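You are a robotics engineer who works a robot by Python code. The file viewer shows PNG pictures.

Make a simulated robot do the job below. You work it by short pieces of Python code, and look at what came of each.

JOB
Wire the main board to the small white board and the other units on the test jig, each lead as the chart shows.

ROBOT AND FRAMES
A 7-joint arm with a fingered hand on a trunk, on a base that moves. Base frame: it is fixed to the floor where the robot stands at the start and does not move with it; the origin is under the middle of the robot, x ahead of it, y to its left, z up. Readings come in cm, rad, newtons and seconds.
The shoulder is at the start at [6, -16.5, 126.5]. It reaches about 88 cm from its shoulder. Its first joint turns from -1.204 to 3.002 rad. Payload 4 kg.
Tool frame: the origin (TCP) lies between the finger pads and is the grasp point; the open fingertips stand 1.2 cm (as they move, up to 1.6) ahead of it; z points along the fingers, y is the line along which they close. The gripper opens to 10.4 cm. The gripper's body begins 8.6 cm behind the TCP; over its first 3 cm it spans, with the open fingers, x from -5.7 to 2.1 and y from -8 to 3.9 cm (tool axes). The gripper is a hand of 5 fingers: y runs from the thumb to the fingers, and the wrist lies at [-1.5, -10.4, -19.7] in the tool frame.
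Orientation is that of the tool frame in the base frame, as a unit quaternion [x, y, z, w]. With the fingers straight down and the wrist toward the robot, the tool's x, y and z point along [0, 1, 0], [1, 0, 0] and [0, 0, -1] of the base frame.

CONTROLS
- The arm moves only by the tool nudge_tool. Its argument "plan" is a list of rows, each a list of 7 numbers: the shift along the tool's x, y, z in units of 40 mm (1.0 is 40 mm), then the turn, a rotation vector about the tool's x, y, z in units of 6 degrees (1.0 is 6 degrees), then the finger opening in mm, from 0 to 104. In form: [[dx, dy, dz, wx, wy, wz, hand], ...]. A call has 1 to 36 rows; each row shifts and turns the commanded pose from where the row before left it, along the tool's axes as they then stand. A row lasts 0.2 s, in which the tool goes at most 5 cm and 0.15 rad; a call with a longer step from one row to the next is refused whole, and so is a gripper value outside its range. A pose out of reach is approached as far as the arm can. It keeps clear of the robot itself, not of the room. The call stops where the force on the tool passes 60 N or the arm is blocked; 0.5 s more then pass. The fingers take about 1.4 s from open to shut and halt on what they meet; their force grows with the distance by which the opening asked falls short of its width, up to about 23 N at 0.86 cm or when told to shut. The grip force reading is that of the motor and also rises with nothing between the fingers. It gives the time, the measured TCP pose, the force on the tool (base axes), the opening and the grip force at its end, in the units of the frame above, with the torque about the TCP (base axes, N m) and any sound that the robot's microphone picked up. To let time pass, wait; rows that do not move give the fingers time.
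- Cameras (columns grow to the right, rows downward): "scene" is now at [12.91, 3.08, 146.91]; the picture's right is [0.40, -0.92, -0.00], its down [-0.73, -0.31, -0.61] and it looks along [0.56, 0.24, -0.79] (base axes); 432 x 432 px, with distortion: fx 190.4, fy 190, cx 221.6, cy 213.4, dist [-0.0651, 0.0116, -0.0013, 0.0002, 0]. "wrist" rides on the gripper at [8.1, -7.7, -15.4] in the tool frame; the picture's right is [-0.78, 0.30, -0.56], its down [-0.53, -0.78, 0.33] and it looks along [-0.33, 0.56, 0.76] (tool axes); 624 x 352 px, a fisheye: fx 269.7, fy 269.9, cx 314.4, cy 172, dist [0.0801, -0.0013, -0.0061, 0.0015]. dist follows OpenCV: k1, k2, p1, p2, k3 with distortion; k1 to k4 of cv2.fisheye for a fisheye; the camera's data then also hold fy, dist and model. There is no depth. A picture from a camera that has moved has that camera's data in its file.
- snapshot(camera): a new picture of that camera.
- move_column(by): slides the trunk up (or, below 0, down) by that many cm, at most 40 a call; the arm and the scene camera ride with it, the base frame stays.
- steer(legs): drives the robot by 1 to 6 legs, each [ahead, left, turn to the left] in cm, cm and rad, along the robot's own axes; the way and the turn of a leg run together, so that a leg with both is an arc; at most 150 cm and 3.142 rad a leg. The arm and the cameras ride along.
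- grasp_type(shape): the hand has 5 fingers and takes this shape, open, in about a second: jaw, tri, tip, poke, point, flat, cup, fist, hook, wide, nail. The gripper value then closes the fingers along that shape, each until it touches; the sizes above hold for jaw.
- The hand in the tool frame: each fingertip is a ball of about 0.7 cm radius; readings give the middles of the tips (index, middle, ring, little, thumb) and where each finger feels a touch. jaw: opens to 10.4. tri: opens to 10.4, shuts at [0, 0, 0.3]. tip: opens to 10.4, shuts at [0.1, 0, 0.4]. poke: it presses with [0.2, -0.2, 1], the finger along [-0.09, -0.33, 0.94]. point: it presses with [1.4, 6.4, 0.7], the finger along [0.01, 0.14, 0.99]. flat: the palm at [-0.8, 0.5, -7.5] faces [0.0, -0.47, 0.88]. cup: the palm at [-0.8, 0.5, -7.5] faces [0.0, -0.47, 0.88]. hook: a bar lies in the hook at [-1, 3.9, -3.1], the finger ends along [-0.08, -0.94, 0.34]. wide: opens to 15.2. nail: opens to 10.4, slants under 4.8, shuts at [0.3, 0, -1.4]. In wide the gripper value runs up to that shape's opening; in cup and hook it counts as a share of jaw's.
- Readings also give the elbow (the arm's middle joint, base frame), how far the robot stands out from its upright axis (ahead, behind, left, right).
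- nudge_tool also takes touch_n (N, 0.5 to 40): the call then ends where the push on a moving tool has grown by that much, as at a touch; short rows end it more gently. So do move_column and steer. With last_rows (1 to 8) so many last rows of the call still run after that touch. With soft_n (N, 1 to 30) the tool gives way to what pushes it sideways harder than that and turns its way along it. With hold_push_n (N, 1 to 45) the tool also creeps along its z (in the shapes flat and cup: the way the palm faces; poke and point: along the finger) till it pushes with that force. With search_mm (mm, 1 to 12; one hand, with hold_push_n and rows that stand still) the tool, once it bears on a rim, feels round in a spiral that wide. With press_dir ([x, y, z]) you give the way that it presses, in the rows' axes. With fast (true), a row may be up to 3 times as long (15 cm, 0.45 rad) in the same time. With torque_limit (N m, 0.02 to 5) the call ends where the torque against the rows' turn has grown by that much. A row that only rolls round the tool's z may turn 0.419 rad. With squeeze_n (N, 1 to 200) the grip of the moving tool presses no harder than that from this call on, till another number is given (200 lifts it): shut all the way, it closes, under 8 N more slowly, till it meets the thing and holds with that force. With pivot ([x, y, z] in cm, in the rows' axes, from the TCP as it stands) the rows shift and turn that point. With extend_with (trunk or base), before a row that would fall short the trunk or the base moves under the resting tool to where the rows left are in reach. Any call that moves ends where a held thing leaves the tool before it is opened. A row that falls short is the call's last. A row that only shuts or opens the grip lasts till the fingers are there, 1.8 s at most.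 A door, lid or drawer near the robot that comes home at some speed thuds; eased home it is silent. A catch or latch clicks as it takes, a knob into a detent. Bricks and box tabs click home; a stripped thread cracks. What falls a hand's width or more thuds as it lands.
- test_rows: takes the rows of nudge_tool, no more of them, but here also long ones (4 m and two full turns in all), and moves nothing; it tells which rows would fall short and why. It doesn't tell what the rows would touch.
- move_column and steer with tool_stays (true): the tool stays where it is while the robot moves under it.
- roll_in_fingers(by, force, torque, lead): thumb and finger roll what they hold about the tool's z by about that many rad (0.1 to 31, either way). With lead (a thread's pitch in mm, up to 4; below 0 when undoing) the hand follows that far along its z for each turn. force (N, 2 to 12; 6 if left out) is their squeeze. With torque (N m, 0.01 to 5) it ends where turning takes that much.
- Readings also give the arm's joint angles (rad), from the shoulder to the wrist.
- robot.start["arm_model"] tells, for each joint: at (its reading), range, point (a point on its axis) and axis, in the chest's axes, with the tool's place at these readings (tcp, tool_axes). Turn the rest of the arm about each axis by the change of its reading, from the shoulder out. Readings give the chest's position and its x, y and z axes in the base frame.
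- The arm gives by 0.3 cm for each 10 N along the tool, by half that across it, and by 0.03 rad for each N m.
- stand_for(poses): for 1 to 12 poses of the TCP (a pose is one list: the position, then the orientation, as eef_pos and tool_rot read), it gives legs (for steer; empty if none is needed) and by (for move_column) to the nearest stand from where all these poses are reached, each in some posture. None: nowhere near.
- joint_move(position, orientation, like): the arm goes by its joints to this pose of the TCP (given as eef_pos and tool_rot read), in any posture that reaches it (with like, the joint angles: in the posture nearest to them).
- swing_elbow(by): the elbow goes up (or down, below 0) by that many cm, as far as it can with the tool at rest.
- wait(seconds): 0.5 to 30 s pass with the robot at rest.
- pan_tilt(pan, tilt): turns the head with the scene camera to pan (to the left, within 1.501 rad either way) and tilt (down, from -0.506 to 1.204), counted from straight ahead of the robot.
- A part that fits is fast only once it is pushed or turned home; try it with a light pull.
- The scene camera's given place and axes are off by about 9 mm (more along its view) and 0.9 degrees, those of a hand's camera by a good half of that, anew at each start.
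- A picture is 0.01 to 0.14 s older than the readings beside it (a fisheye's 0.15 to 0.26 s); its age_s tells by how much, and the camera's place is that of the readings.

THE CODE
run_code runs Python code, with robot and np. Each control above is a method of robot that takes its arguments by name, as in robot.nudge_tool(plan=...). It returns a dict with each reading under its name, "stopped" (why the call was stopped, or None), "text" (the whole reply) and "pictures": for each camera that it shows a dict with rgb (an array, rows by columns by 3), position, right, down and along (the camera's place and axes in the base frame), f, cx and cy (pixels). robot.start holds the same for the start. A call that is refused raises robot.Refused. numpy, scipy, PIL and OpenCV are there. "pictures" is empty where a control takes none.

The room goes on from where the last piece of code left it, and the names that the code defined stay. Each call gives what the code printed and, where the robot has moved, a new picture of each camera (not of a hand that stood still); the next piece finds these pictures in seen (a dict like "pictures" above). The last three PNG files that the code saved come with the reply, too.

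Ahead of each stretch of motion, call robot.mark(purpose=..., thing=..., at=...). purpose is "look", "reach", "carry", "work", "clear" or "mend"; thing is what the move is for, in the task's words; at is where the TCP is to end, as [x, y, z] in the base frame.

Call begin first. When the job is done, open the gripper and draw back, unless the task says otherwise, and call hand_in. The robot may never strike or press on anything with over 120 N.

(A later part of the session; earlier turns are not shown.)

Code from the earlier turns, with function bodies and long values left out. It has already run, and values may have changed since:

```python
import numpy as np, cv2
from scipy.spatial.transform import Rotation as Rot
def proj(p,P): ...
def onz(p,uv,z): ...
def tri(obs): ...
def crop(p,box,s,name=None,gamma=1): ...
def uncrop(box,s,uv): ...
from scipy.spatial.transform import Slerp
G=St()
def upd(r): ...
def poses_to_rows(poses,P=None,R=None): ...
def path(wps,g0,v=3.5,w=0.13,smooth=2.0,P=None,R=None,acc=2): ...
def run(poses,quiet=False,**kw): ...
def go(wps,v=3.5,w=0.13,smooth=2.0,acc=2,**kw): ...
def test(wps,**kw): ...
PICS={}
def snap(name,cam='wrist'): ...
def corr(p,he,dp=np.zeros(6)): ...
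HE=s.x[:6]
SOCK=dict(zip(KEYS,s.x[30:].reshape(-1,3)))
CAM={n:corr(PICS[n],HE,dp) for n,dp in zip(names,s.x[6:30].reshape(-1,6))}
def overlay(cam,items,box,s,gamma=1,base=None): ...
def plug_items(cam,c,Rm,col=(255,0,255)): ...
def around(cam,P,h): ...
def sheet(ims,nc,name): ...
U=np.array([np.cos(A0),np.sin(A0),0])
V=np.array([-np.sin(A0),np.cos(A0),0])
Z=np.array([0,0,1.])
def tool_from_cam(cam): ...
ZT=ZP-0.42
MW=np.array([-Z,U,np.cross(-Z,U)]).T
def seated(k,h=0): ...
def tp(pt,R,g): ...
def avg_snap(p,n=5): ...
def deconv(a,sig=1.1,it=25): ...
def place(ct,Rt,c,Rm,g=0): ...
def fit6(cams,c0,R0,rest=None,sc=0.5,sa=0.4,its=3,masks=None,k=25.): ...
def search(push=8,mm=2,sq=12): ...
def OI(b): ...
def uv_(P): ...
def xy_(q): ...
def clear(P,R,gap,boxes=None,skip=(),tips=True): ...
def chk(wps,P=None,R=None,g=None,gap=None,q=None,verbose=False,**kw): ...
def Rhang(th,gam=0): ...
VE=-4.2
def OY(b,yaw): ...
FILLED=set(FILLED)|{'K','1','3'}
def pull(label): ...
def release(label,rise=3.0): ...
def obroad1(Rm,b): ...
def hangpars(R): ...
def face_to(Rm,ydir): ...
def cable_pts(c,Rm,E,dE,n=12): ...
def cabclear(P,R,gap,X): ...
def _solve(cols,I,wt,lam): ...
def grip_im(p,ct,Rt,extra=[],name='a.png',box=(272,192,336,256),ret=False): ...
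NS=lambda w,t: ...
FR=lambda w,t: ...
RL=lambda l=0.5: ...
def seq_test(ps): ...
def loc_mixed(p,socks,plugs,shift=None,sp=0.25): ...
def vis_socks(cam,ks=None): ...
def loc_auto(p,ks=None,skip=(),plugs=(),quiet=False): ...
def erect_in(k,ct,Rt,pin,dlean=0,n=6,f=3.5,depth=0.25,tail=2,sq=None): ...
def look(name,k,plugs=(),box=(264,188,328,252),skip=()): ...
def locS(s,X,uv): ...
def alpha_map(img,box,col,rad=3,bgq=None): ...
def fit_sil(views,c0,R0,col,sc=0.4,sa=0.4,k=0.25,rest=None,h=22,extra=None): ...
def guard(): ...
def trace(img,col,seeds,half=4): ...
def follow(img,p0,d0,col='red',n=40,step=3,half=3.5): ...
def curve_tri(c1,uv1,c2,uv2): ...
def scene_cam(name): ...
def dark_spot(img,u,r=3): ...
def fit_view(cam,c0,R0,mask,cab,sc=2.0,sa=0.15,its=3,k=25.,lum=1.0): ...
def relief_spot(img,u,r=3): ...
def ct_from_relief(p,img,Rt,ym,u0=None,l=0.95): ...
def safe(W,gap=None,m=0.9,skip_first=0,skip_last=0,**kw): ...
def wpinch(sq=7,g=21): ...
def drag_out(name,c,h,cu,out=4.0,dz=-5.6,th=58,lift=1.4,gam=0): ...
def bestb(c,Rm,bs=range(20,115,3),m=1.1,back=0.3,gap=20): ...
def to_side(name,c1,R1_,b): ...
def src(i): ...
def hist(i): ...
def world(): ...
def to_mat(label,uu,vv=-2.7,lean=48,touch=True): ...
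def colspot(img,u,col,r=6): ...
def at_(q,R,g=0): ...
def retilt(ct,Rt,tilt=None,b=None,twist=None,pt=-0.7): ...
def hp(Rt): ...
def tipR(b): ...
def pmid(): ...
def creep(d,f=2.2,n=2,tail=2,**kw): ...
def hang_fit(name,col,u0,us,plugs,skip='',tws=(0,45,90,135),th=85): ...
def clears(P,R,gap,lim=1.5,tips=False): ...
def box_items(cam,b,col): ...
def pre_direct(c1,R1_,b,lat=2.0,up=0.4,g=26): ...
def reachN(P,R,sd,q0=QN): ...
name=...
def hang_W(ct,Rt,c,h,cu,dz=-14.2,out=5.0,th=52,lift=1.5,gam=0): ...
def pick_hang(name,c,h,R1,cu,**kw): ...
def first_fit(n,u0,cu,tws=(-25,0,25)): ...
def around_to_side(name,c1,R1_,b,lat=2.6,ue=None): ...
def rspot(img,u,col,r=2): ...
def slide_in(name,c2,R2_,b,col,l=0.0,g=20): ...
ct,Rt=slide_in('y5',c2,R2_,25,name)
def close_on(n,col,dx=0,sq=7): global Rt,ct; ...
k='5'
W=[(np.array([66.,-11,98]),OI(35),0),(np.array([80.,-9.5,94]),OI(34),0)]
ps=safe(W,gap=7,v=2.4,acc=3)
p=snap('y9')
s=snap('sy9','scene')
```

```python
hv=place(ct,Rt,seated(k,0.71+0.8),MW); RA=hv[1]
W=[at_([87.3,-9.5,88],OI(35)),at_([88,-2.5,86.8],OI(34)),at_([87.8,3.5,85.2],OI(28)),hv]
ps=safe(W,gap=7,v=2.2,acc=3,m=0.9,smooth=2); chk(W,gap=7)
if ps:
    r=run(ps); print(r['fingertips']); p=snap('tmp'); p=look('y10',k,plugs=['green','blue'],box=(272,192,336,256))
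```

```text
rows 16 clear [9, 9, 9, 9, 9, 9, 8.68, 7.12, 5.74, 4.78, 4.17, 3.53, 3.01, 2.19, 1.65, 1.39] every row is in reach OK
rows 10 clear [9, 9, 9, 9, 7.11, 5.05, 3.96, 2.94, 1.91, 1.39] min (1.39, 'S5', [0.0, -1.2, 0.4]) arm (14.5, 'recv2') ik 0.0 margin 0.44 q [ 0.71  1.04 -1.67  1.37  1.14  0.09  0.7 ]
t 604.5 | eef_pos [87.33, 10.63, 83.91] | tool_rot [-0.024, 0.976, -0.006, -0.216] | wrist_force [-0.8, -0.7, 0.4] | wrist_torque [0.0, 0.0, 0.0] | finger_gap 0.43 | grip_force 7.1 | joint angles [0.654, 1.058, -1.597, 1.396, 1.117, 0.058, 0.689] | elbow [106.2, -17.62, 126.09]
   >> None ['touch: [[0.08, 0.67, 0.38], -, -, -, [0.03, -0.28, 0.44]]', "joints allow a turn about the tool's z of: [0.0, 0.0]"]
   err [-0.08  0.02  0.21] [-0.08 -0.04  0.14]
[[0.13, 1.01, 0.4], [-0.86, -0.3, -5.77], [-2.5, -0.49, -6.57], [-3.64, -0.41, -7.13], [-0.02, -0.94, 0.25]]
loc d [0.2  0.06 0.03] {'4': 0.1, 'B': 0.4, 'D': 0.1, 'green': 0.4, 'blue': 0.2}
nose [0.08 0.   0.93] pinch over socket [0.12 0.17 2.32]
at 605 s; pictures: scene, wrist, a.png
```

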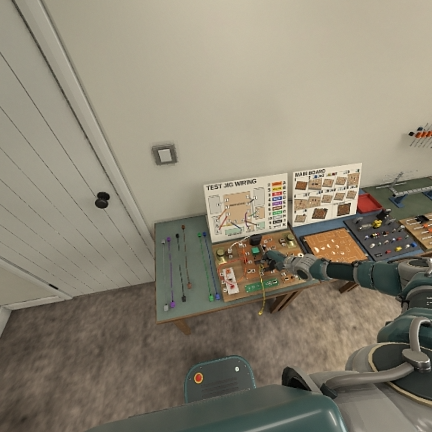

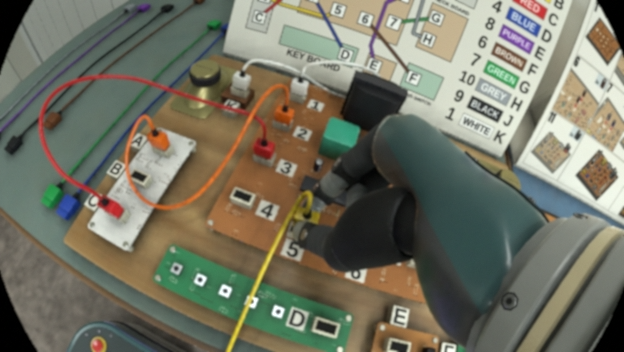

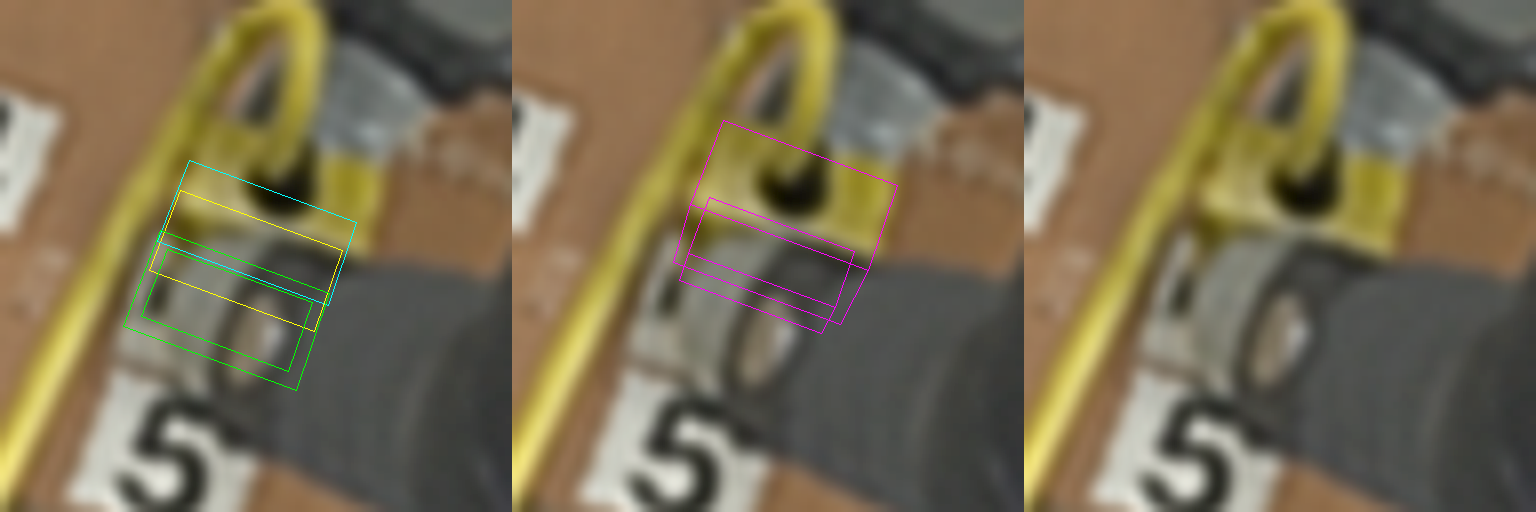

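```python
ct=np.array([0.0,0.11,0.6])
def approach(k,n,label,plugs,skip=(),h=0.22,sq=10):
    w1=place(ct,Rt,seated(k,0.71+h),MW)
    robot.mark(purpose="work",thing=label,at=place(ct,Rt,seated(k),MW)[0].tolist())
    r=go([w1],v=0.6,w=0.08,acc=1,squeeze_n=sq); print(r['fingertips'])
    p=snap('tmp'); return look(n,k,plugs=plugs,box=(272,192,336,256),skip=skip)
p=approach(k,'y11',"yellow lead, plug into socket 5",['green','blue'])
```

```text
t 605.3 | eef_pos [87.28, 10.55, 83.46] | tool_rot [-0.024, 0.976, -0.006, -0.216] | wrist_force [-0.9, 0.8, 0.0] | wrist_torque [0.02, 0.01, 0.02] | finger_gap 0.31 | grip_force 10.4 | joint angles [0.648, 1.047, -1.597, 1.384, 1.115, 0.065, 0.689] | elbow [105.84, -17.52, 125.92]
   >> None ['touch: [[0.15, 0.59, 0.46], -, -, -, [-0.05, -0.35, 0.43]]', "joints allow a turn about the tool's z of: [0.0, 0.0]"]
   err [-0.12  0.03  0.15] [-0.08 -0.04  0.14]
[[0.16, 1.03, 0.4], [-0.86, -0.3, -5.77], [-2.51, -0.46, -6.52], [-3.64, -0.41, -7.13], [-0.04, -0.8, 0.31]]
loc d [ 0.21  0.08 -0.09] {'4': 0.0, 'B': 0.5, 'D': 0.1, 'green': 0.6, 'blue': 0.1}
nose [-0.09 -0.05  0.31] pinch over socket [-0.07 -0.04  1.86]
at 605 s; pictures: scene, wrist, a.png
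```

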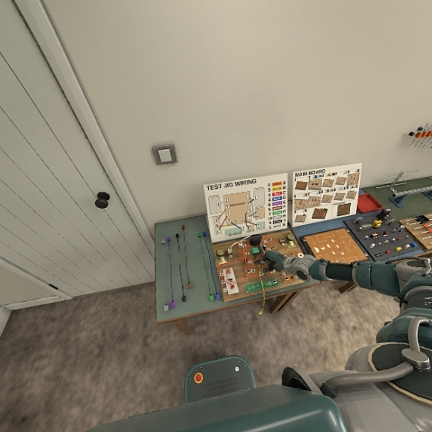

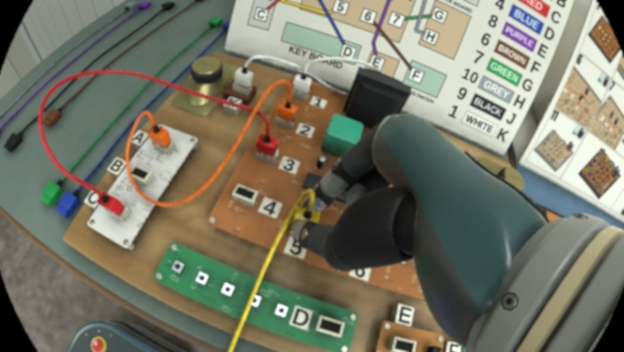

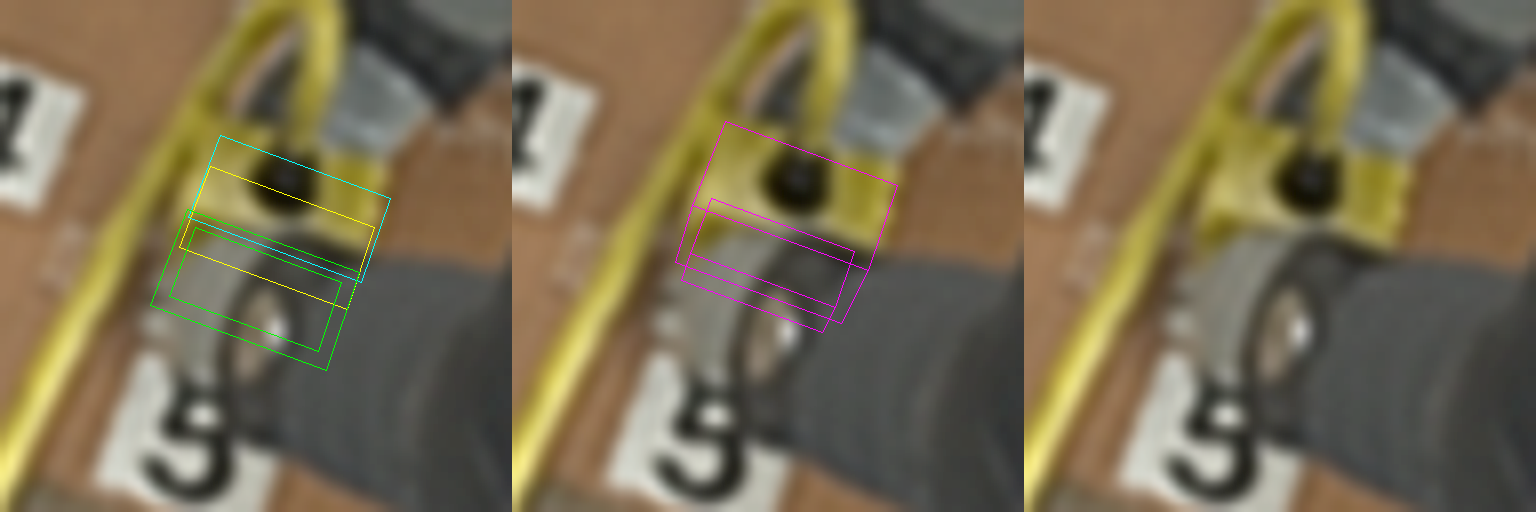

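```python
def seat(k,n,plugs,skip=(),du=0,dv=0,yaw=0,push=12,mm=2.5,sq=13):
    P0,R0_=np.array(G.r['eef_pos']),Rot.from_quat(G.r['tool_rot']); G.P,G.R=P0,R0_; c_=P0+R0_.apply(ct); Q=Rot.from_rotvec(np.radians(yaw)*Z)
    P1=c_+Q.apply(P0-c_)+du*U+dv*V; ps=[(P1-0.03*Z,Q*R0_,0)]+[(P1-(0.03+0.08*i)*Z,Q*R0_,0) for i in range(1,11)]
    r=upd(robot.nudge_tool(plan=poses_to_rows(ps),touch_n=2.5)); print('down',r['eef_pos'],r['wrist_force'],r['stopped'] is not None)
    r=search(push,mm,sq); p=snap('tmp'); look(n,k,plugs=plugs,box=(272,192,336,256),skip=skip); return 'snap' in r['text']
ok=seat(k,'y12',['green','blue'],du=0.05,dv=0.02,yaw=-4); print(ok)
```

```text
down [87.24, 10.43, 82.89] [0.9, 0.0, 1.4] True
t 612.0 | eef_pos [87.48, 10.69, 82.11] | tool_rot [0.012, 0.976, 0.003, -0.218] | wrist_force [0.8, -2.0, 4.0] | wrist_torque [-0.03, 0.01, -0.02] | finger_gap 0.34 | grip_force 13.3 | joint angles [0.428, 1.011, -1.299, 1.353, 1.14, -0.003, 0.585] | elbow [105.08, -20.15, 123.28]
   >> stopped in row 6: it sank and bears again, or is held from two sides; the commanded pose is now the measured one ['mean force: [0.99, 0.39, 5.92]', 'touch: [[0.52, 0.62, 0.36], -, -, -, [0.25, -0.46, 0.42]]', "joints allow a turn about the tool's z of: [0.0, 0.0]", 'the tool went since the first touch: [0.24, 0.03, -0.68]', 'heard: snap', 'stopped in row 6: it sank and bears again, or is held from two sides; the commanded pose is now the measured one']
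[[0.45, 0.9, 0.38], [-0.85, -0.3, -5.85], [-2.51, -0.46, -6.52], [-3.64, -0.41, -7.13], [0.25, -0.93, 0.23]]
loc d [ 0.12 -0.1   0.12] {'4': 0.0, 'B': 0.5, 'D': 0.1, 'green': 0.5, 'blue': 0.1}
nose [ 0.24  0.   -1.02] pinch over socket [-0.01 -0.01  0.73]
True
at 612 s; pictures: scene, wrist, a.png
```

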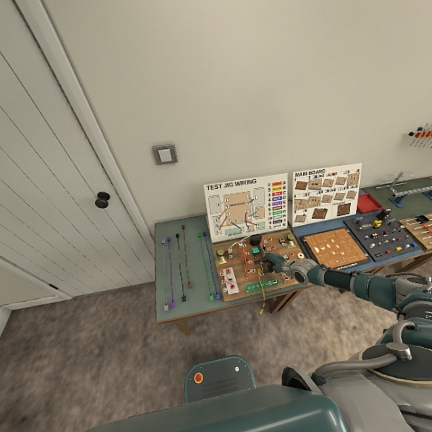

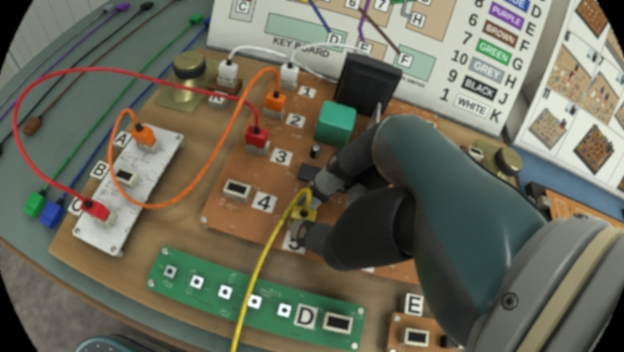

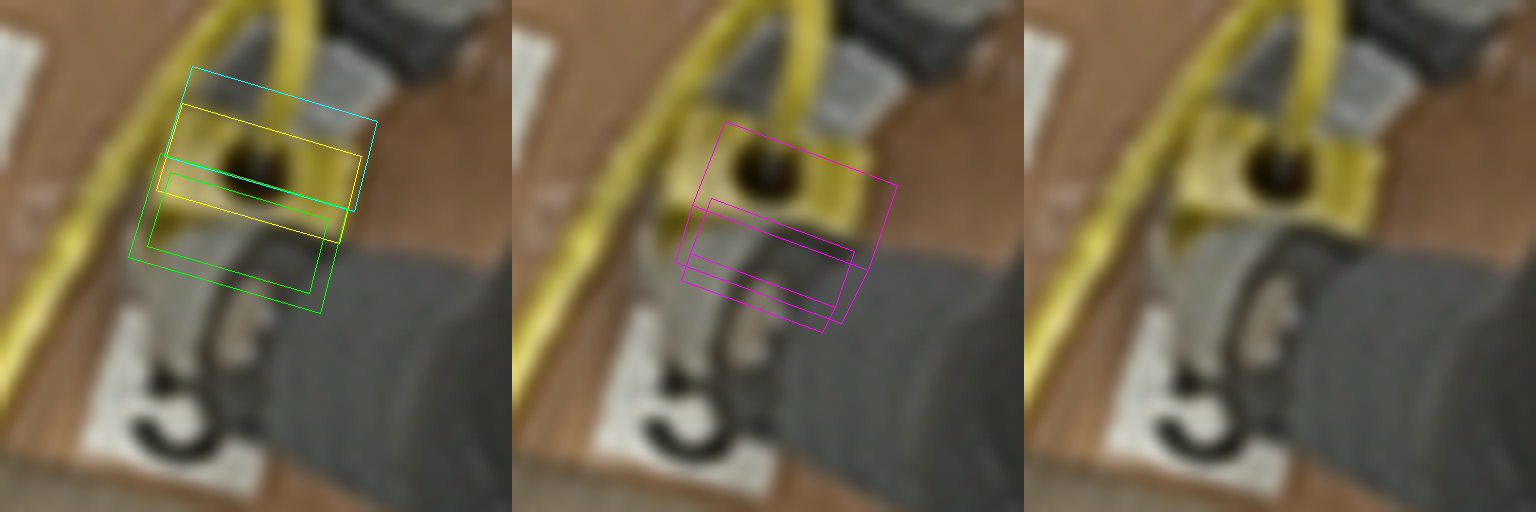

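```python
def sync(): G.P,G.R=np.array(G.r['eef_pos']),Rot.from_quat(G.r['tool_rot'])
def to_hang(k,name,uh,zh,n,side=6.5,R1=None):
    sync(); q=uv_(G.P); R1=R1 or OY(35,-20); sl=Slerp([0,1],Rot.concatenate([G.R,R1]))
    W=[(G.P+1.5*Z+1.0*U,sl(0.1),16),(xy_([q[0]+3.5,q[1]-2,86]),sl(0.35),20),(xy_([max(uh+side,q[0]+3.5),-8,85.5]),sl(0.8),24),(xy_([uh+side+0.5,-11.5,79]),R1,26),(xy_([uh+side,-11,zh+7]),R1,26)]
    G.g=15; ps=safe(W,m=1.0,skip_first=3); chk(W); G.g=0
    if not ps: return
    r=run(release(name+' lead, plug in socket '+k),quiet=True)
    robot.mark(purpose="reach",thing=name+" lead, free plug",at=xy_([uh,-6.5,zh]).tolist())
    r=run(ps); p=snap('tmp'); return snap(n)
FILLED.add(k); sync(); r=pull('yellow lead, plug in socket 5')
s=scene_cam('sy12'); us=colspot(s['rgb'],(260,313),name,3); Xh=uv_(onz(s,[us],62.5))[0]; print(us,Xh)
if r['wrist_force'][2]<-2: p=to_hang(k,name,Xh[0],62.5,'y13')
```

```text
t 613.8 | eef_pos [87.47, 10.65, 82.15] | tool_rot [0.012, 0.976, 0.004, -0.218] | wrist_force [0.4, -1.1, -4.5] | wrist_torque [-0.03, -0.03, -0.01] | finger_gap 0.3 | grip_force 13.1 | joint angles [0.41, 1.011, -1.271, 1.36, 1.134, -0.012, 0.578] | elbow [105.71, -20.31, 123.04]
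   >> stopped in row 6: the force on the tool changed by as much as was asked; the commanded pose now lies on the row's line, as far along as the tool got ['touch: [[0.51, 0.55, 0.42], -, -, -, [0.34, -0.32, 0.32]]', "joints allow a turn about the tool's z of: [0.0, 0.0]", "stopped in row 6: the force on the tool changed by as much as was asked; the commanded pose now lies on the row's line, as far along as the tool got"]
scene shift [-0.2 -0.4]
[260.33 311.49] [86.02 -6.57 62.5 ]
rows 13 clear [0.02, 0.85, 2.72, 3.53, 3.52, 4.46, 5.01, 4.34, 3.7, 3.35, 3.12, 3.25, 3.46] every row is in reach OK
rows 13 clear [0.02, 0.85, 2.72, 3.53, 3.52, 4.46, 5.01, 4.34, 3.7, 3.35, 3.12, 3.25, 3.46] min (0.02, 'S5', [0.0, -1.6, 0.4]) arm (13.6, 'recv2') ik 0.0 margin 0.83 q [-0.01  0.8  -1.22  0.86  0.92  0.6   0.96]
t 618.9 | eef_pos [93.0, -6.85, 69.66] | tool_rot [0.142, 0.944, 0.046, -0.295] | wrist_force [0.6, -0.6, -0.3] | wrist_torque [0.01, -0.02, -0.02] | finger_gap 2.76 | grip_force 0.1 | joint angles [-0.089, 0.796, -1.044, 0.899, 0.778, 0.552, 0.988] | elbow [100.47, -30.05, 115.98]
   >> None ["joints allow a turn about the tool's z of: [0.349, -0.524]"]
   err [ 0.06 -0.21  0.16] [ 0.09 -0.31  0.14]
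at 619 s; pictures: scene, wrist
```

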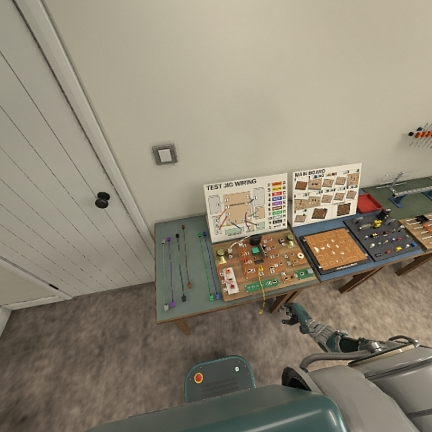

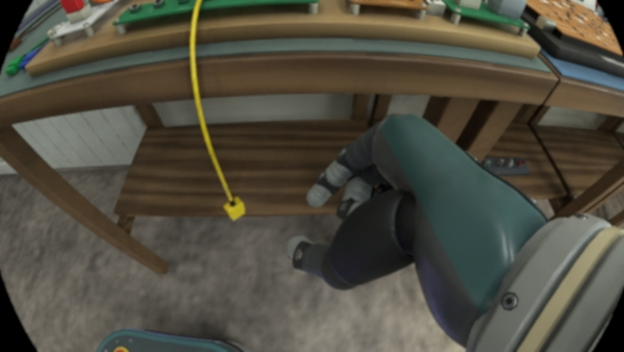

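```python
def hang_fit(name,col,u0,us,tws=(0,45,90,135),th=88,cam=None):
    p=PICS[name]; cam=cam or corr(p,HE); cam['rgb']=avg_snap(p,3).astype(np.uint8); CAM[name]=cam; s=scene_cam('s'+name); CAM['s'+name]=s
    try: u1=colspot(cam['rgb'],u0,col,7); u2=colspot(s['rgb'],us,col,3)
    except KeyError: u1,u2=u0,us
    X,e=tri([(cam,u1),(s,u2)]); print('tri',uv_(X),e)
    res=[]; ims=[]
    for tw in tws:
        c_,R_,e=fit6([cam],X,Rot.from_rotvec(np.radians(tw)*Z).as_matrix()@Rhang(th),sc=0.15,sa=0.35); res.append((e,c_,R_)); print(tw,uv_(c_),hangpars(R_),round(e,2))
        ims.append(overlay(cam,plug_items(cam,c_,R_),around(cam,X,16),10,0.8))
    sheet(ims+[crop(deconv(cam['rgb'].astype(float),it=10),around(cam,X,16),10,gamma=0.8),crop(s,around(s,X,8),20,gamma=0.8)],3,'a.png')
    return res
res=hang_fit('y13',name,(234,208),us)
```

```text
scene shift [-0.4 -0.4]
tri [85.6  -7.02 63.99] [array([ 0.9, -1.4]), array([-0.1,  0.3])]
0 [85.48 -7.04 64.04] droop 88 gam -21 t-yaw 39 t_z 0.04 4.4
45 [85.49 -7.05 64.05] droop 88 gam -19 t-yaw 39 t_z 0.04 4.33
90 [85.1  -7.16 64.09] droop 39 gam -175 t-yaw -83 t_z 0.24 10.08
135 [85.43 -6.94 63.84] droop 74 gam 95 t-yaw -23 t_z -0.09 10.65
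at 619 s; pictures: a.png
```

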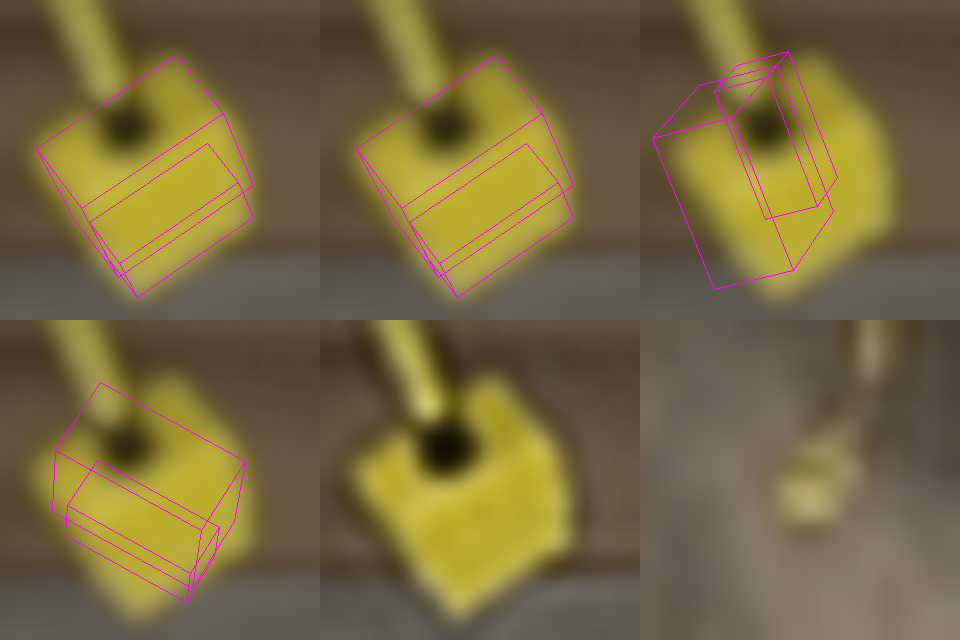

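```python
e,c1,R1_=min(res,key=lambda t:t[0]); R1_=face_to(R1_,V)
for dy in (0,-8,-15):
  for pt in (0,5,10):
    o=[]
    for b in (8,14,20,26):
        Rg=Rot.from_rotvec(np.radians(pt)*U)*Rot.from_rotvec(np.radians(dy)*Z)*obroad1(R1_,b); w=tp(c1,Rg,20); cl=clear(*w); o.append((b,cl[0],cl[2]))
    print(dy,pt,o)
for b in (8,14,20,26): print(b,clears(*tp(SOCK['B']+0.8*Z,OI(b),7)))
```

```text
0 0 [(8, -0.69, [-3.7, -2.1, -10.5]), (14, -0.67, [-3.6, -2.9, -11.0]), (20, -1.43, [-1.5, -7.6, -16.0]), (26, -2.47, [-1.5, -7.6, -16.0])]
0 5 [(8, -0.3, [-3.8, -1.2, -10.0]), (14, -0.25, [-3.7, -2.1, -10.5]), (20, -0.17, [-1.5, -7.6, -16.0]), (26, -1.24, [-1.5, -7.6, -16.0])]
0 10 [(8, 0.02, [-3.9, -0.4, -9.5]), (14, 0.09, [-3.8, -1.2, -10.0]), (20, 0.22, [-3.7, -2.1, -10.5]), (26, -0.01, [-1.5, -7.6, -16.0])]
-8 0 [(8, -0.27, [-3.8, -1.2, -10.0]), (14, -0.11, [-3.7, -2.1, -10.5]), (20, -0.08, [-1.5, -7.6, -16.0]), (26, -0.92, [-1.5, -7.6, -16.0])]
-8 5 [(8, 0.07, [-3.9, -0.4, -9.5]), (14, 0.26, [-3.8, -1.2, -10.0]), (20, 0.52, [-3.7, -2.1, -10.5]), (26, 0.31, [-1.5, -7.6, -16.0])]
-8 10 [(8, 0.34, [-4.0, 0.4, -9.0]), (14, 0.55, [-3.9, -0.4, -9.5]), (20, 0.82, [-3.8, -1.2, -10.0]), (26, 0.9, [0.7, 1.2, -8.5])]
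-15 0 [(8, 0.15, [-3.9, -0.4, -9.5]), (14, 0.37, [-3.8, -1.2, -10.0]), (20, 0.47, [0.6, 0.4, -9.0]), (26, 0.42, [-1.5, -7.6, -16.0])]
-15 5 [(8, 0.46, [-4.0, 0.4, -9.0]), (14, 0.7, [-3.9, -0.4, -9.5]), (20, 0.79, [0.7, 1.2, -8.5]), (26, 0.83, [0.6, 0.4, -9.0])]
-15 10 [(8, 0.69, [-4.1, 1.2, -8.5]), (14, 0.95, [-4.0, 0.4, -9.0]), (20, 1.03, [0.8, 2.0, -8.0]), (26, 1.08, [0.7, 1.2, -8.5])]
8 {'SA': (0.13, [0.2, 2.0, -1.2]), 'SC': (0.03, [0.0, -2.3, -1.6])}
14 {'SA': (0.13, [0.2, 2.0, -1.2]), 'SC': (-0.0, [0.0, -2.3, -1.6])}
20 {'SA': (0.11, [0.2, 2.0, -1.2]), 'SC': (-0.05, [0.0, -2.3, -1.6])}
26 {'SA': (0.09, [0.2, 2.0, -1.2]), 'SC': (-0.12, [0.0, -2.3, -1.6])}
at 619 s; pictures: none, as the robot has not moved
```

```python
s=CAM['sy13']; E=np.array([xy_([u_,VE,ZT+0.2]) for u_ in range(82,96,2)])
Rp=OY(40,-80); sl=Slerp([0,1],Rot.concatenate([G.R,Rp]))
W=[tp(xy_([87.2,-10,72]),sl(0.85),30),tp(xy_([86.3,-5.6,73.2]),Rp,26),tp(xy_([94.5,-5.6,73.2]),Rp,20)]
ps=safe(W,m=0.8,v=2.2,smooth=1.5); chk(W,v=2.2)
X=cable_pts(c1,R1_,xy_([86.0,VE-0.2,78.4]),(0.6*V+0.8*Z),n=20); print([cabclear(p_,r_,g_,X) for p_,r_,g_ in path(W,G.g,v=2.2,smooth=1.5)][:14])
for yw in (-80,-95,-110):
    w=tp(xy_([90.5,-7,64.7]),OY(20,yw),20); print(yw,clear(*w),test(W+[w]).split('\n')[0][:120])
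cam=CAM['y13']
sheet([overlay(s,[((0,255,255),[q]) for q in proj(s,E)],(245,262,285,322),12,0.8),overlay(cam,[((0,255,255),[q]) for q in proj(cam,X)],(150,0,300,230),3,0.8)],2,'a.png')
```

```text
rows 15 clear [3.62, 3.7, 3.83, 4.03, 4.3, 4.62, 4.73, 4.45, 3.1, 1.5, 0.9, 0.91, 0.92, 0.94, 0.94] every row is in reach OK
rows 15 clear [3.62, 3.7, 3.83, 4.03, 4.3, 4.62, 4.73, 4.31, 3.08, 1.64, 0.96, 0.91, 0.92, 0.94, 0.94] min (0.91, 'slab', [0.2, 2.9, -1.2]) arm (14.3, 'slab') ik 0.0 margin 0.51 q [-0.41  0.21  0.01  1.27  1.93  0.44 -0.36]
[(6.79, [0.0, 2.1, 0.4]), (6.43, [0.0, 2.1, 0.4]), (5.94, [0.0, 2.2, 0.4]), (5.24, [0.0, -2.2, 0.4]), (4.53, [0.0, -2.2, 0.4]), (3.91, [0.0, -2.2, 0.4]), (3.41, [0.0, -2.3, 0.4]), (2.71, [0.0, -2.3, 0.4]), (1.2, [0.0, -2.2, 0.4]), (0.02, [0.0, -2.1, 0.4]), (-0.8, [0.0, -2.5, -0.4]), (0.72, [0.0, -3.2, -1.6]), (2.7, [0.0, -3.1, -1.6]), (4.31, [0.0, -3.0, -1.6])]
-80 (2.76, 'slab', [8.4, -8.1, -16.0]) every row is in reach
-95 (1.12, 'keyb', [8.4, -8.1, -16.0]) every row is in reach
-110 (-0.09, 'keys', [8.4, -8.1, -16.0]) every row is in reach
at 619 s; pictures: scene, wrist, a.png
```

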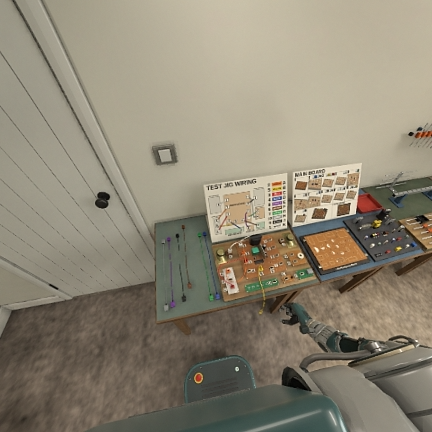

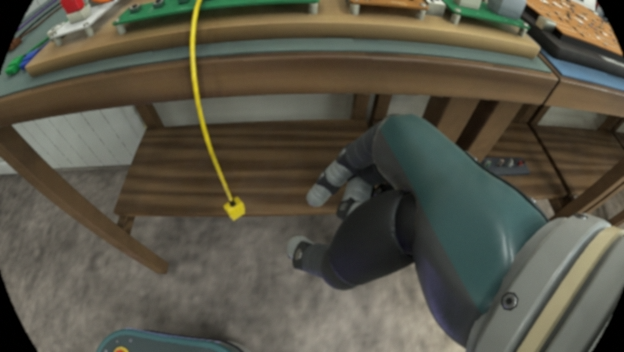

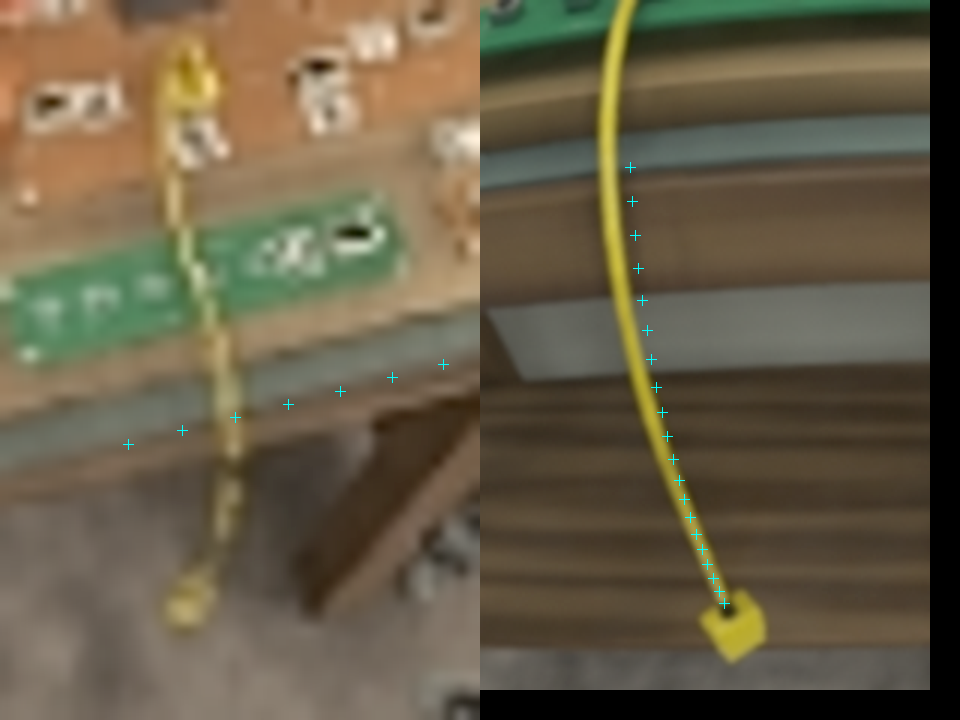

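```python
CF={'red':lambda a:a[...,0]-1.3*a[...,1],'orange':lambda I:I[...,0]-0.9*I[...,1]-1.0*I[...,2],'yellow':lambda I:np.minimum(I[...,0],I[...,1]*1.15)-1.7*I[...,2],
 'green':lambda I:I[...,1]-0.9*I[...,0]-0.35*I[...,2],'blue':lambda I:I[...,2]-0.6*I[...,0]-0.55*I[...,1],'purple':lambda I:np.minimum(I[...,0]*1.2,I[...,2])-1.15*I[...,1]}
def follow(img,p0,d0,col='red',n=40,step=3,half=3.5):
    f=CF[col](img.astype(np.float32)); pts=[]; p_=np.array(p0,float); d=np.array(d0,float); d/=np.linalg.norm(d)
    for i in range(n):
        nn=np.array([-d[1],d[0]]); ts=np.linspace(-half,half,29); q=(p_+ts[:,None]*nn).astype(np.float32)
        v=cv2.remap(f,q[:,:1].copy(),q[:,1:].copy(),cv2.INTER_LINEAR).ravel(); w=np.maximum(v-(v.min()+0.4*(v.max()-v.min())),0)
        if v.max()-v.min()<8 or w.sum()==0: break
        p_=p_+nn*np.sum(w*ts)/w.sum(); pts.append(p_.copy())
        if len(pts)>2: d=pts[-1]-pts[-3]; d/=np.linalg.norm(d)
        p_=p_+step*d
    return np.array(pts)
uv1=follow(cam['rgb'],(231,197),(-0.45,-1),'yellow',n=41,step=5,half=6)
uv2=uncrop((245,262,285,322),12,[(190,595),(222,540),(231,490),(232,430),(227,380),(217,330),(198,275),(178,220),(166,160),(165,100)])
print(uv_(curve_tri(cam,uv1[::3],s,uv2)).round(1))
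```

```text
[[85.6 -7.  65.8]
 [85.6 -6.9 68. ]
 [85.6 -6.9 70. ]
 [85.6 -6.9 71.6]
 [85.6 -6.7 73.1]
 [85.6 -6.5 74.2]
 [85.6 -6.2 75.3]
 [85.6 -5.9 76.3]
 [85.6 -5.5 77.1]
 [85.6 -5.1 78. ]
 [85.7 -4.6 78.7]
 [85.7 -4.  79.4]
 [85.7 -3.3 80. ]
 [85.7 -2.3 80.6]]
at 619 s; pictures: none, as the robot has not moved
```

```python
Rp=OY(32,-78); sl=Slerp([0,1],Rot.concatenate([G.R,Rp]))
W=[tp(xy_([88.5,-10.5,78.5]),sl(0.7),30),tp(xy_([85.8,-7.2,81.3]),Rp,30),tp(xy_([85.8,-3.8,79.85]),Rp,26)]
W2=[tp(xy_([93.2,-3.8,79.85]),Rp,20)]
X=curve_tri(cam,uv1[::2],s,uv2)
ps=safe(W,m=0.45,v=2.0,smooth=1.5); print([cabclear(p_,r_,g_,X)[0] for p_,r_,g_ in path(W,G.g,v=2.0,smooth=1.5)]); print(clear(*W2[0]),test(W+W2).split('\n')[0])
if ps:
    robot.mark(purpose="work",thing="yellow lead, slid along the bench edge to turn its free plug",at=W2[0][0].tolist())
    r=run(ps,touch_n=5); p=snap('tmp'); p=snap('y14'); crop(p,(200,120,400,330),4,'a.png',gamma=0.8)
```

```text
rows 12 clear [3.53, 3.4, 3.63, 3.86, 4.05, 4.26, 3.91, 3.38, 2.97, 1.95, 1.04, 0.56] every row is in reach OK
[6.8, 6.48, 6.07, 5.61, 5.28, 5.07, 4.61, 3.83, 3.13, 1.97, 1.05, 0.87]
(0.61, 'plate', [0.0, 1.8, 0.4]) every row is in reach
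t 629.4 | eef_pos [86.15, 0.22, 80.27] | tool_rot [0.589, 0.76, 0.168, -0.218] | wrist_force [-0.8, 0.0, 0.3] | wrist_torque [0.01, -0.01, 0.0] | finger_gap 2.52 | grip_force 0.0 | joint angles [-0.463, 0.222, -0.173, 1.674, -0.782, -0.84, 2.241] | elbow [84.94, -42.16, 110.25]
   >> None ["joints allow a turn about the tool's z of: [2.793, -3.665]"]
   err [0.14 0.19 0.09] [-0.07  0.07 -0.22]
at 629 s; pictures: scene, wrist, a.png
```

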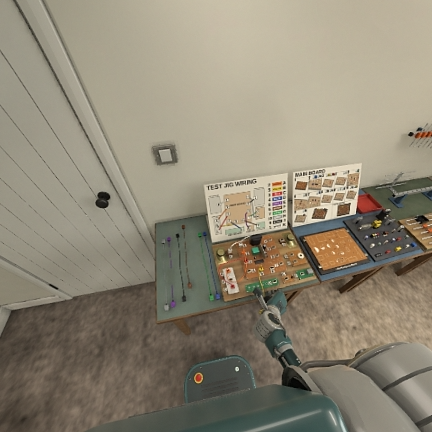

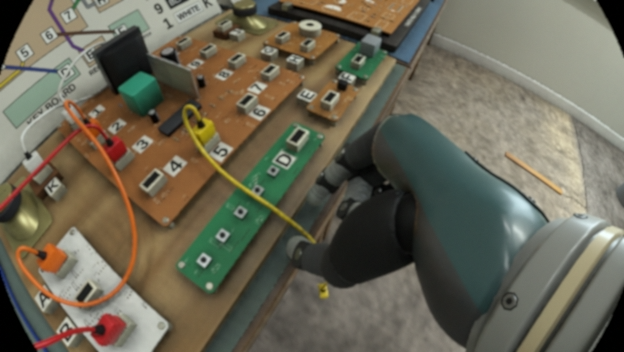

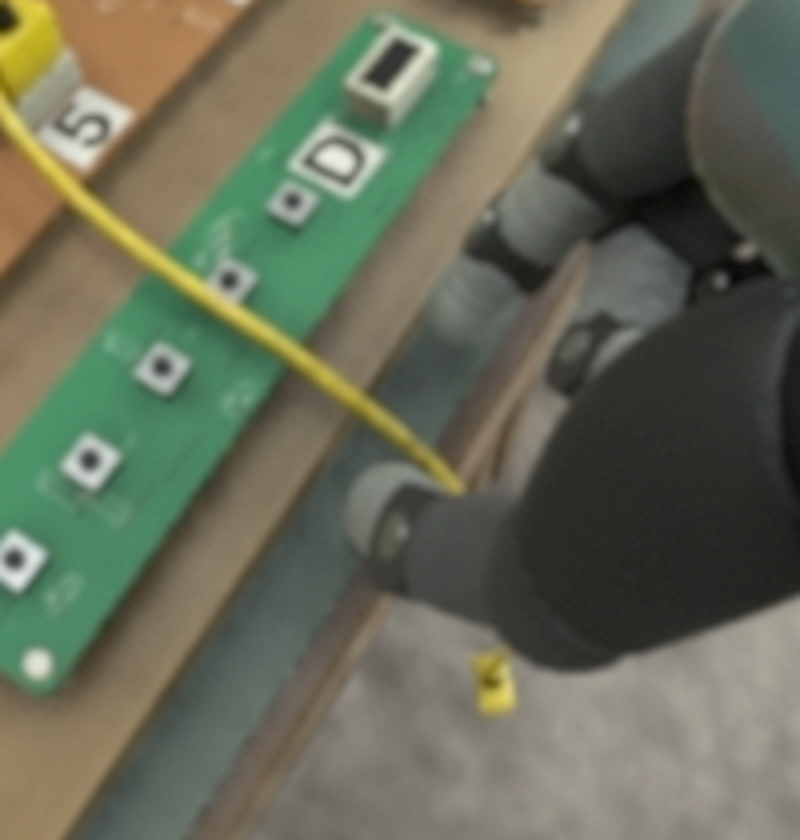

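```python
r=go([tp(xy_([86.8,-3.8,79.8]),Rp,12),tp(xy_([92.6,-3.8,79.8]),Rp,12)],v=1.3,smooth=1,touch_n=5)
p=snap('tmp'); p=snap('y15'); crop(p,(200,120,400,330),4,'a.png',gamma=0.8)
```

```text
t 632.8 | eef_pos [92.73, 0.37, 79.99] | tool_rot [0.589, 0.76, 0.168, -0.218] | wrist_force [-1.0, -0.3, 0.3] | wrist_torque [-0.01, -0.01, -0.02] | finger_gap 1.11 | grip_force 0.1 | joint angles [-0.468, 0.335, -0.099, 1.634, -0.658, -0.752, 2.231] | elbow [88.7, -41.64, 111.23]
   >> None ["joints allow a turn about the tool's z of: [4.014, -3.491]"]
   err [-0.07  0.02 -0.14] [-0.07  0.07 -0.22]
at 633 s; pictures: scene, wrist, a.png
```

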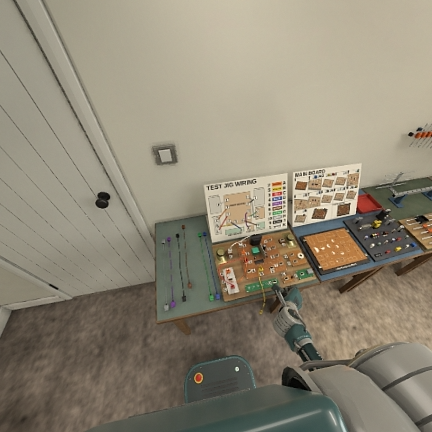

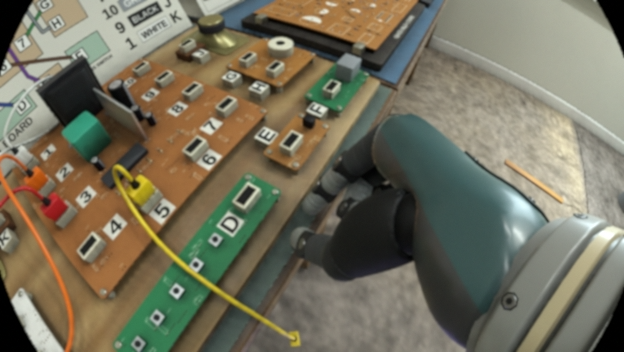

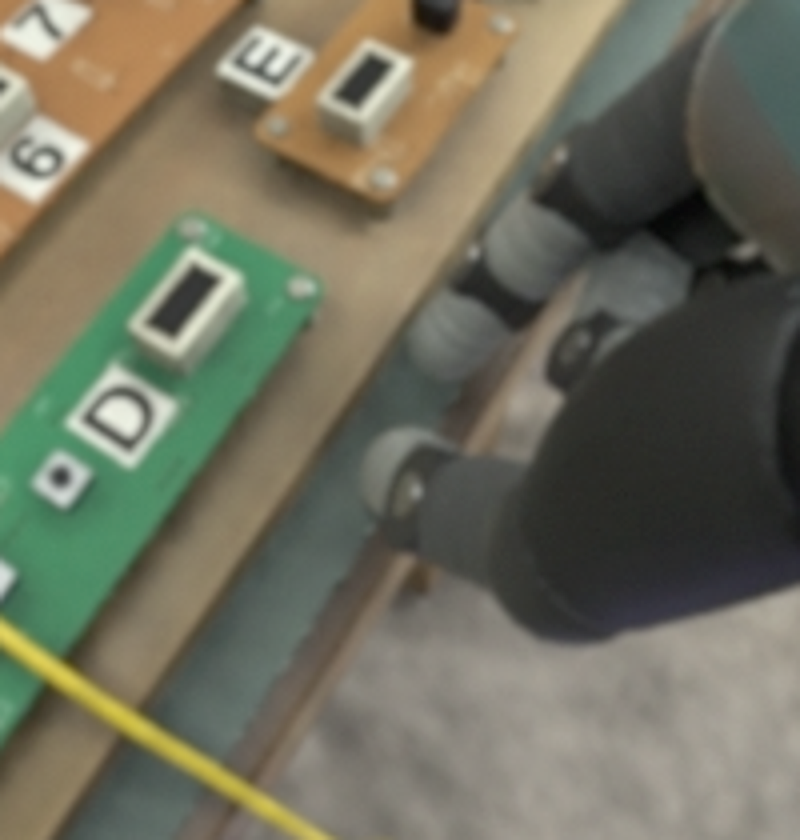

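```python
c14=loc_auto(PICS['y14']); c15=loc_auto(PICS['y15']); CAM['y14']=c14; CAM['y15']=c15
print(uv_(tool_from_cam(c14)[0]),uv_(tool_from_cam(c15)[0]))
ua=follow(PICS['y14']['rgb'],(205,152),(0.6,1),'yellow',n=35,step=4,half=5); ub=follow(PICS['y15']['rgb'],(140,215),(0.6,1),'yellow',n=47,step=4,half=5)
print(uv_(curve_tri(c15,ub[::3],CAM['y13'],uv1)).round(1)); print(uv_(curve_tri(c15,ub[::3],s,uv2)).round(1))
P14,R14=tool_from_cam(c14); print('thumb',uv_(P14+R14.apply(PICS['y14']['tips'][4])))
sheet([crop(PICS['y15'],(270,300,330,352),8,gamma=0.8),crop(PICS['y14'],(295,265,355,317),8,gamma=0.8)],2,'a.png')
```

```text
loc d [0.14 0.02 0.05] {'4': 0.2, '6': 0.1, '7': 0.1, '8': 0.1, 'B': 0.2, 'D': 0.1, 'E': 0.2, 'F': 0.1}
loc d [ 0.12 -0.02  0.07] {'4': 0.1, '6': 0.2, '7': 0.0, '8': 0.1, '9': 0.1, 'D': 0.1, 'E': 0.2, 'F': 0.1, 'G': 0.1, 'H': 0.0}
[86.17 -3.97 80.23] [92.74 -4.08 79.98]
[[85.5 -1.7 80.4]
 [85.5 -2.4 80.1]
 [85.6 -3.  79.8]
 [85.6 -3.7 79.4]
 [85.6 -4.4 78.8]
 [85.6 -5.  77.9]
 [85.6 -5.7 76.5]]
[[86.1  5.  82. ]
 [85.9  4.4 81.6]
 [85.8  3.5 81.5]
 [85.7  2.7 81.4]
 [85.6  1.8 81.5]
 [85.5  0.9 81.6]
 [85.5 -0.  81.9]
 [85.5 -0.7 81.7]
 [85.5 -1.4 81.6]
 [85.5 -2.1 81.5]
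 [85.5 -2.7 81.1]
 [85.6 -3.2 80.6]
 [85.6 -3.8 79.9]
 [85.6 -4.4 79.2]
 [85.6 -5.  78. ]
 [85.6 -5.7 76.7]]
thumb [84.11 -4.27 80.04]
at 633 s; pictures: a.png
```

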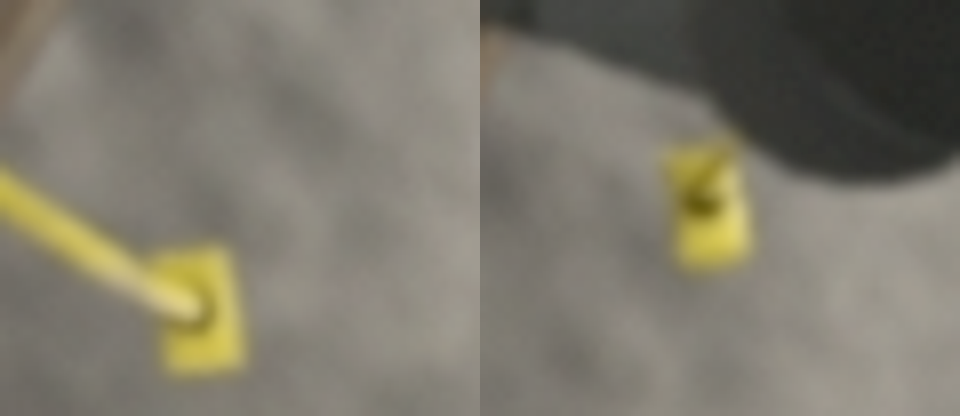

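```python
import inspect
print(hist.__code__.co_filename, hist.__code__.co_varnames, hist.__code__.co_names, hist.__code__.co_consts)
print(sync.__code__.co_filename, to_hang.__code__.co_filename)
def cur(): pass
print(cur.__code__.co_filename)
```

```text
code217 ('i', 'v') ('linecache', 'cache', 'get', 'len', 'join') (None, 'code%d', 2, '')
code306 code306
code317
at 633 s; pictures: none, as the robot has not moved
```

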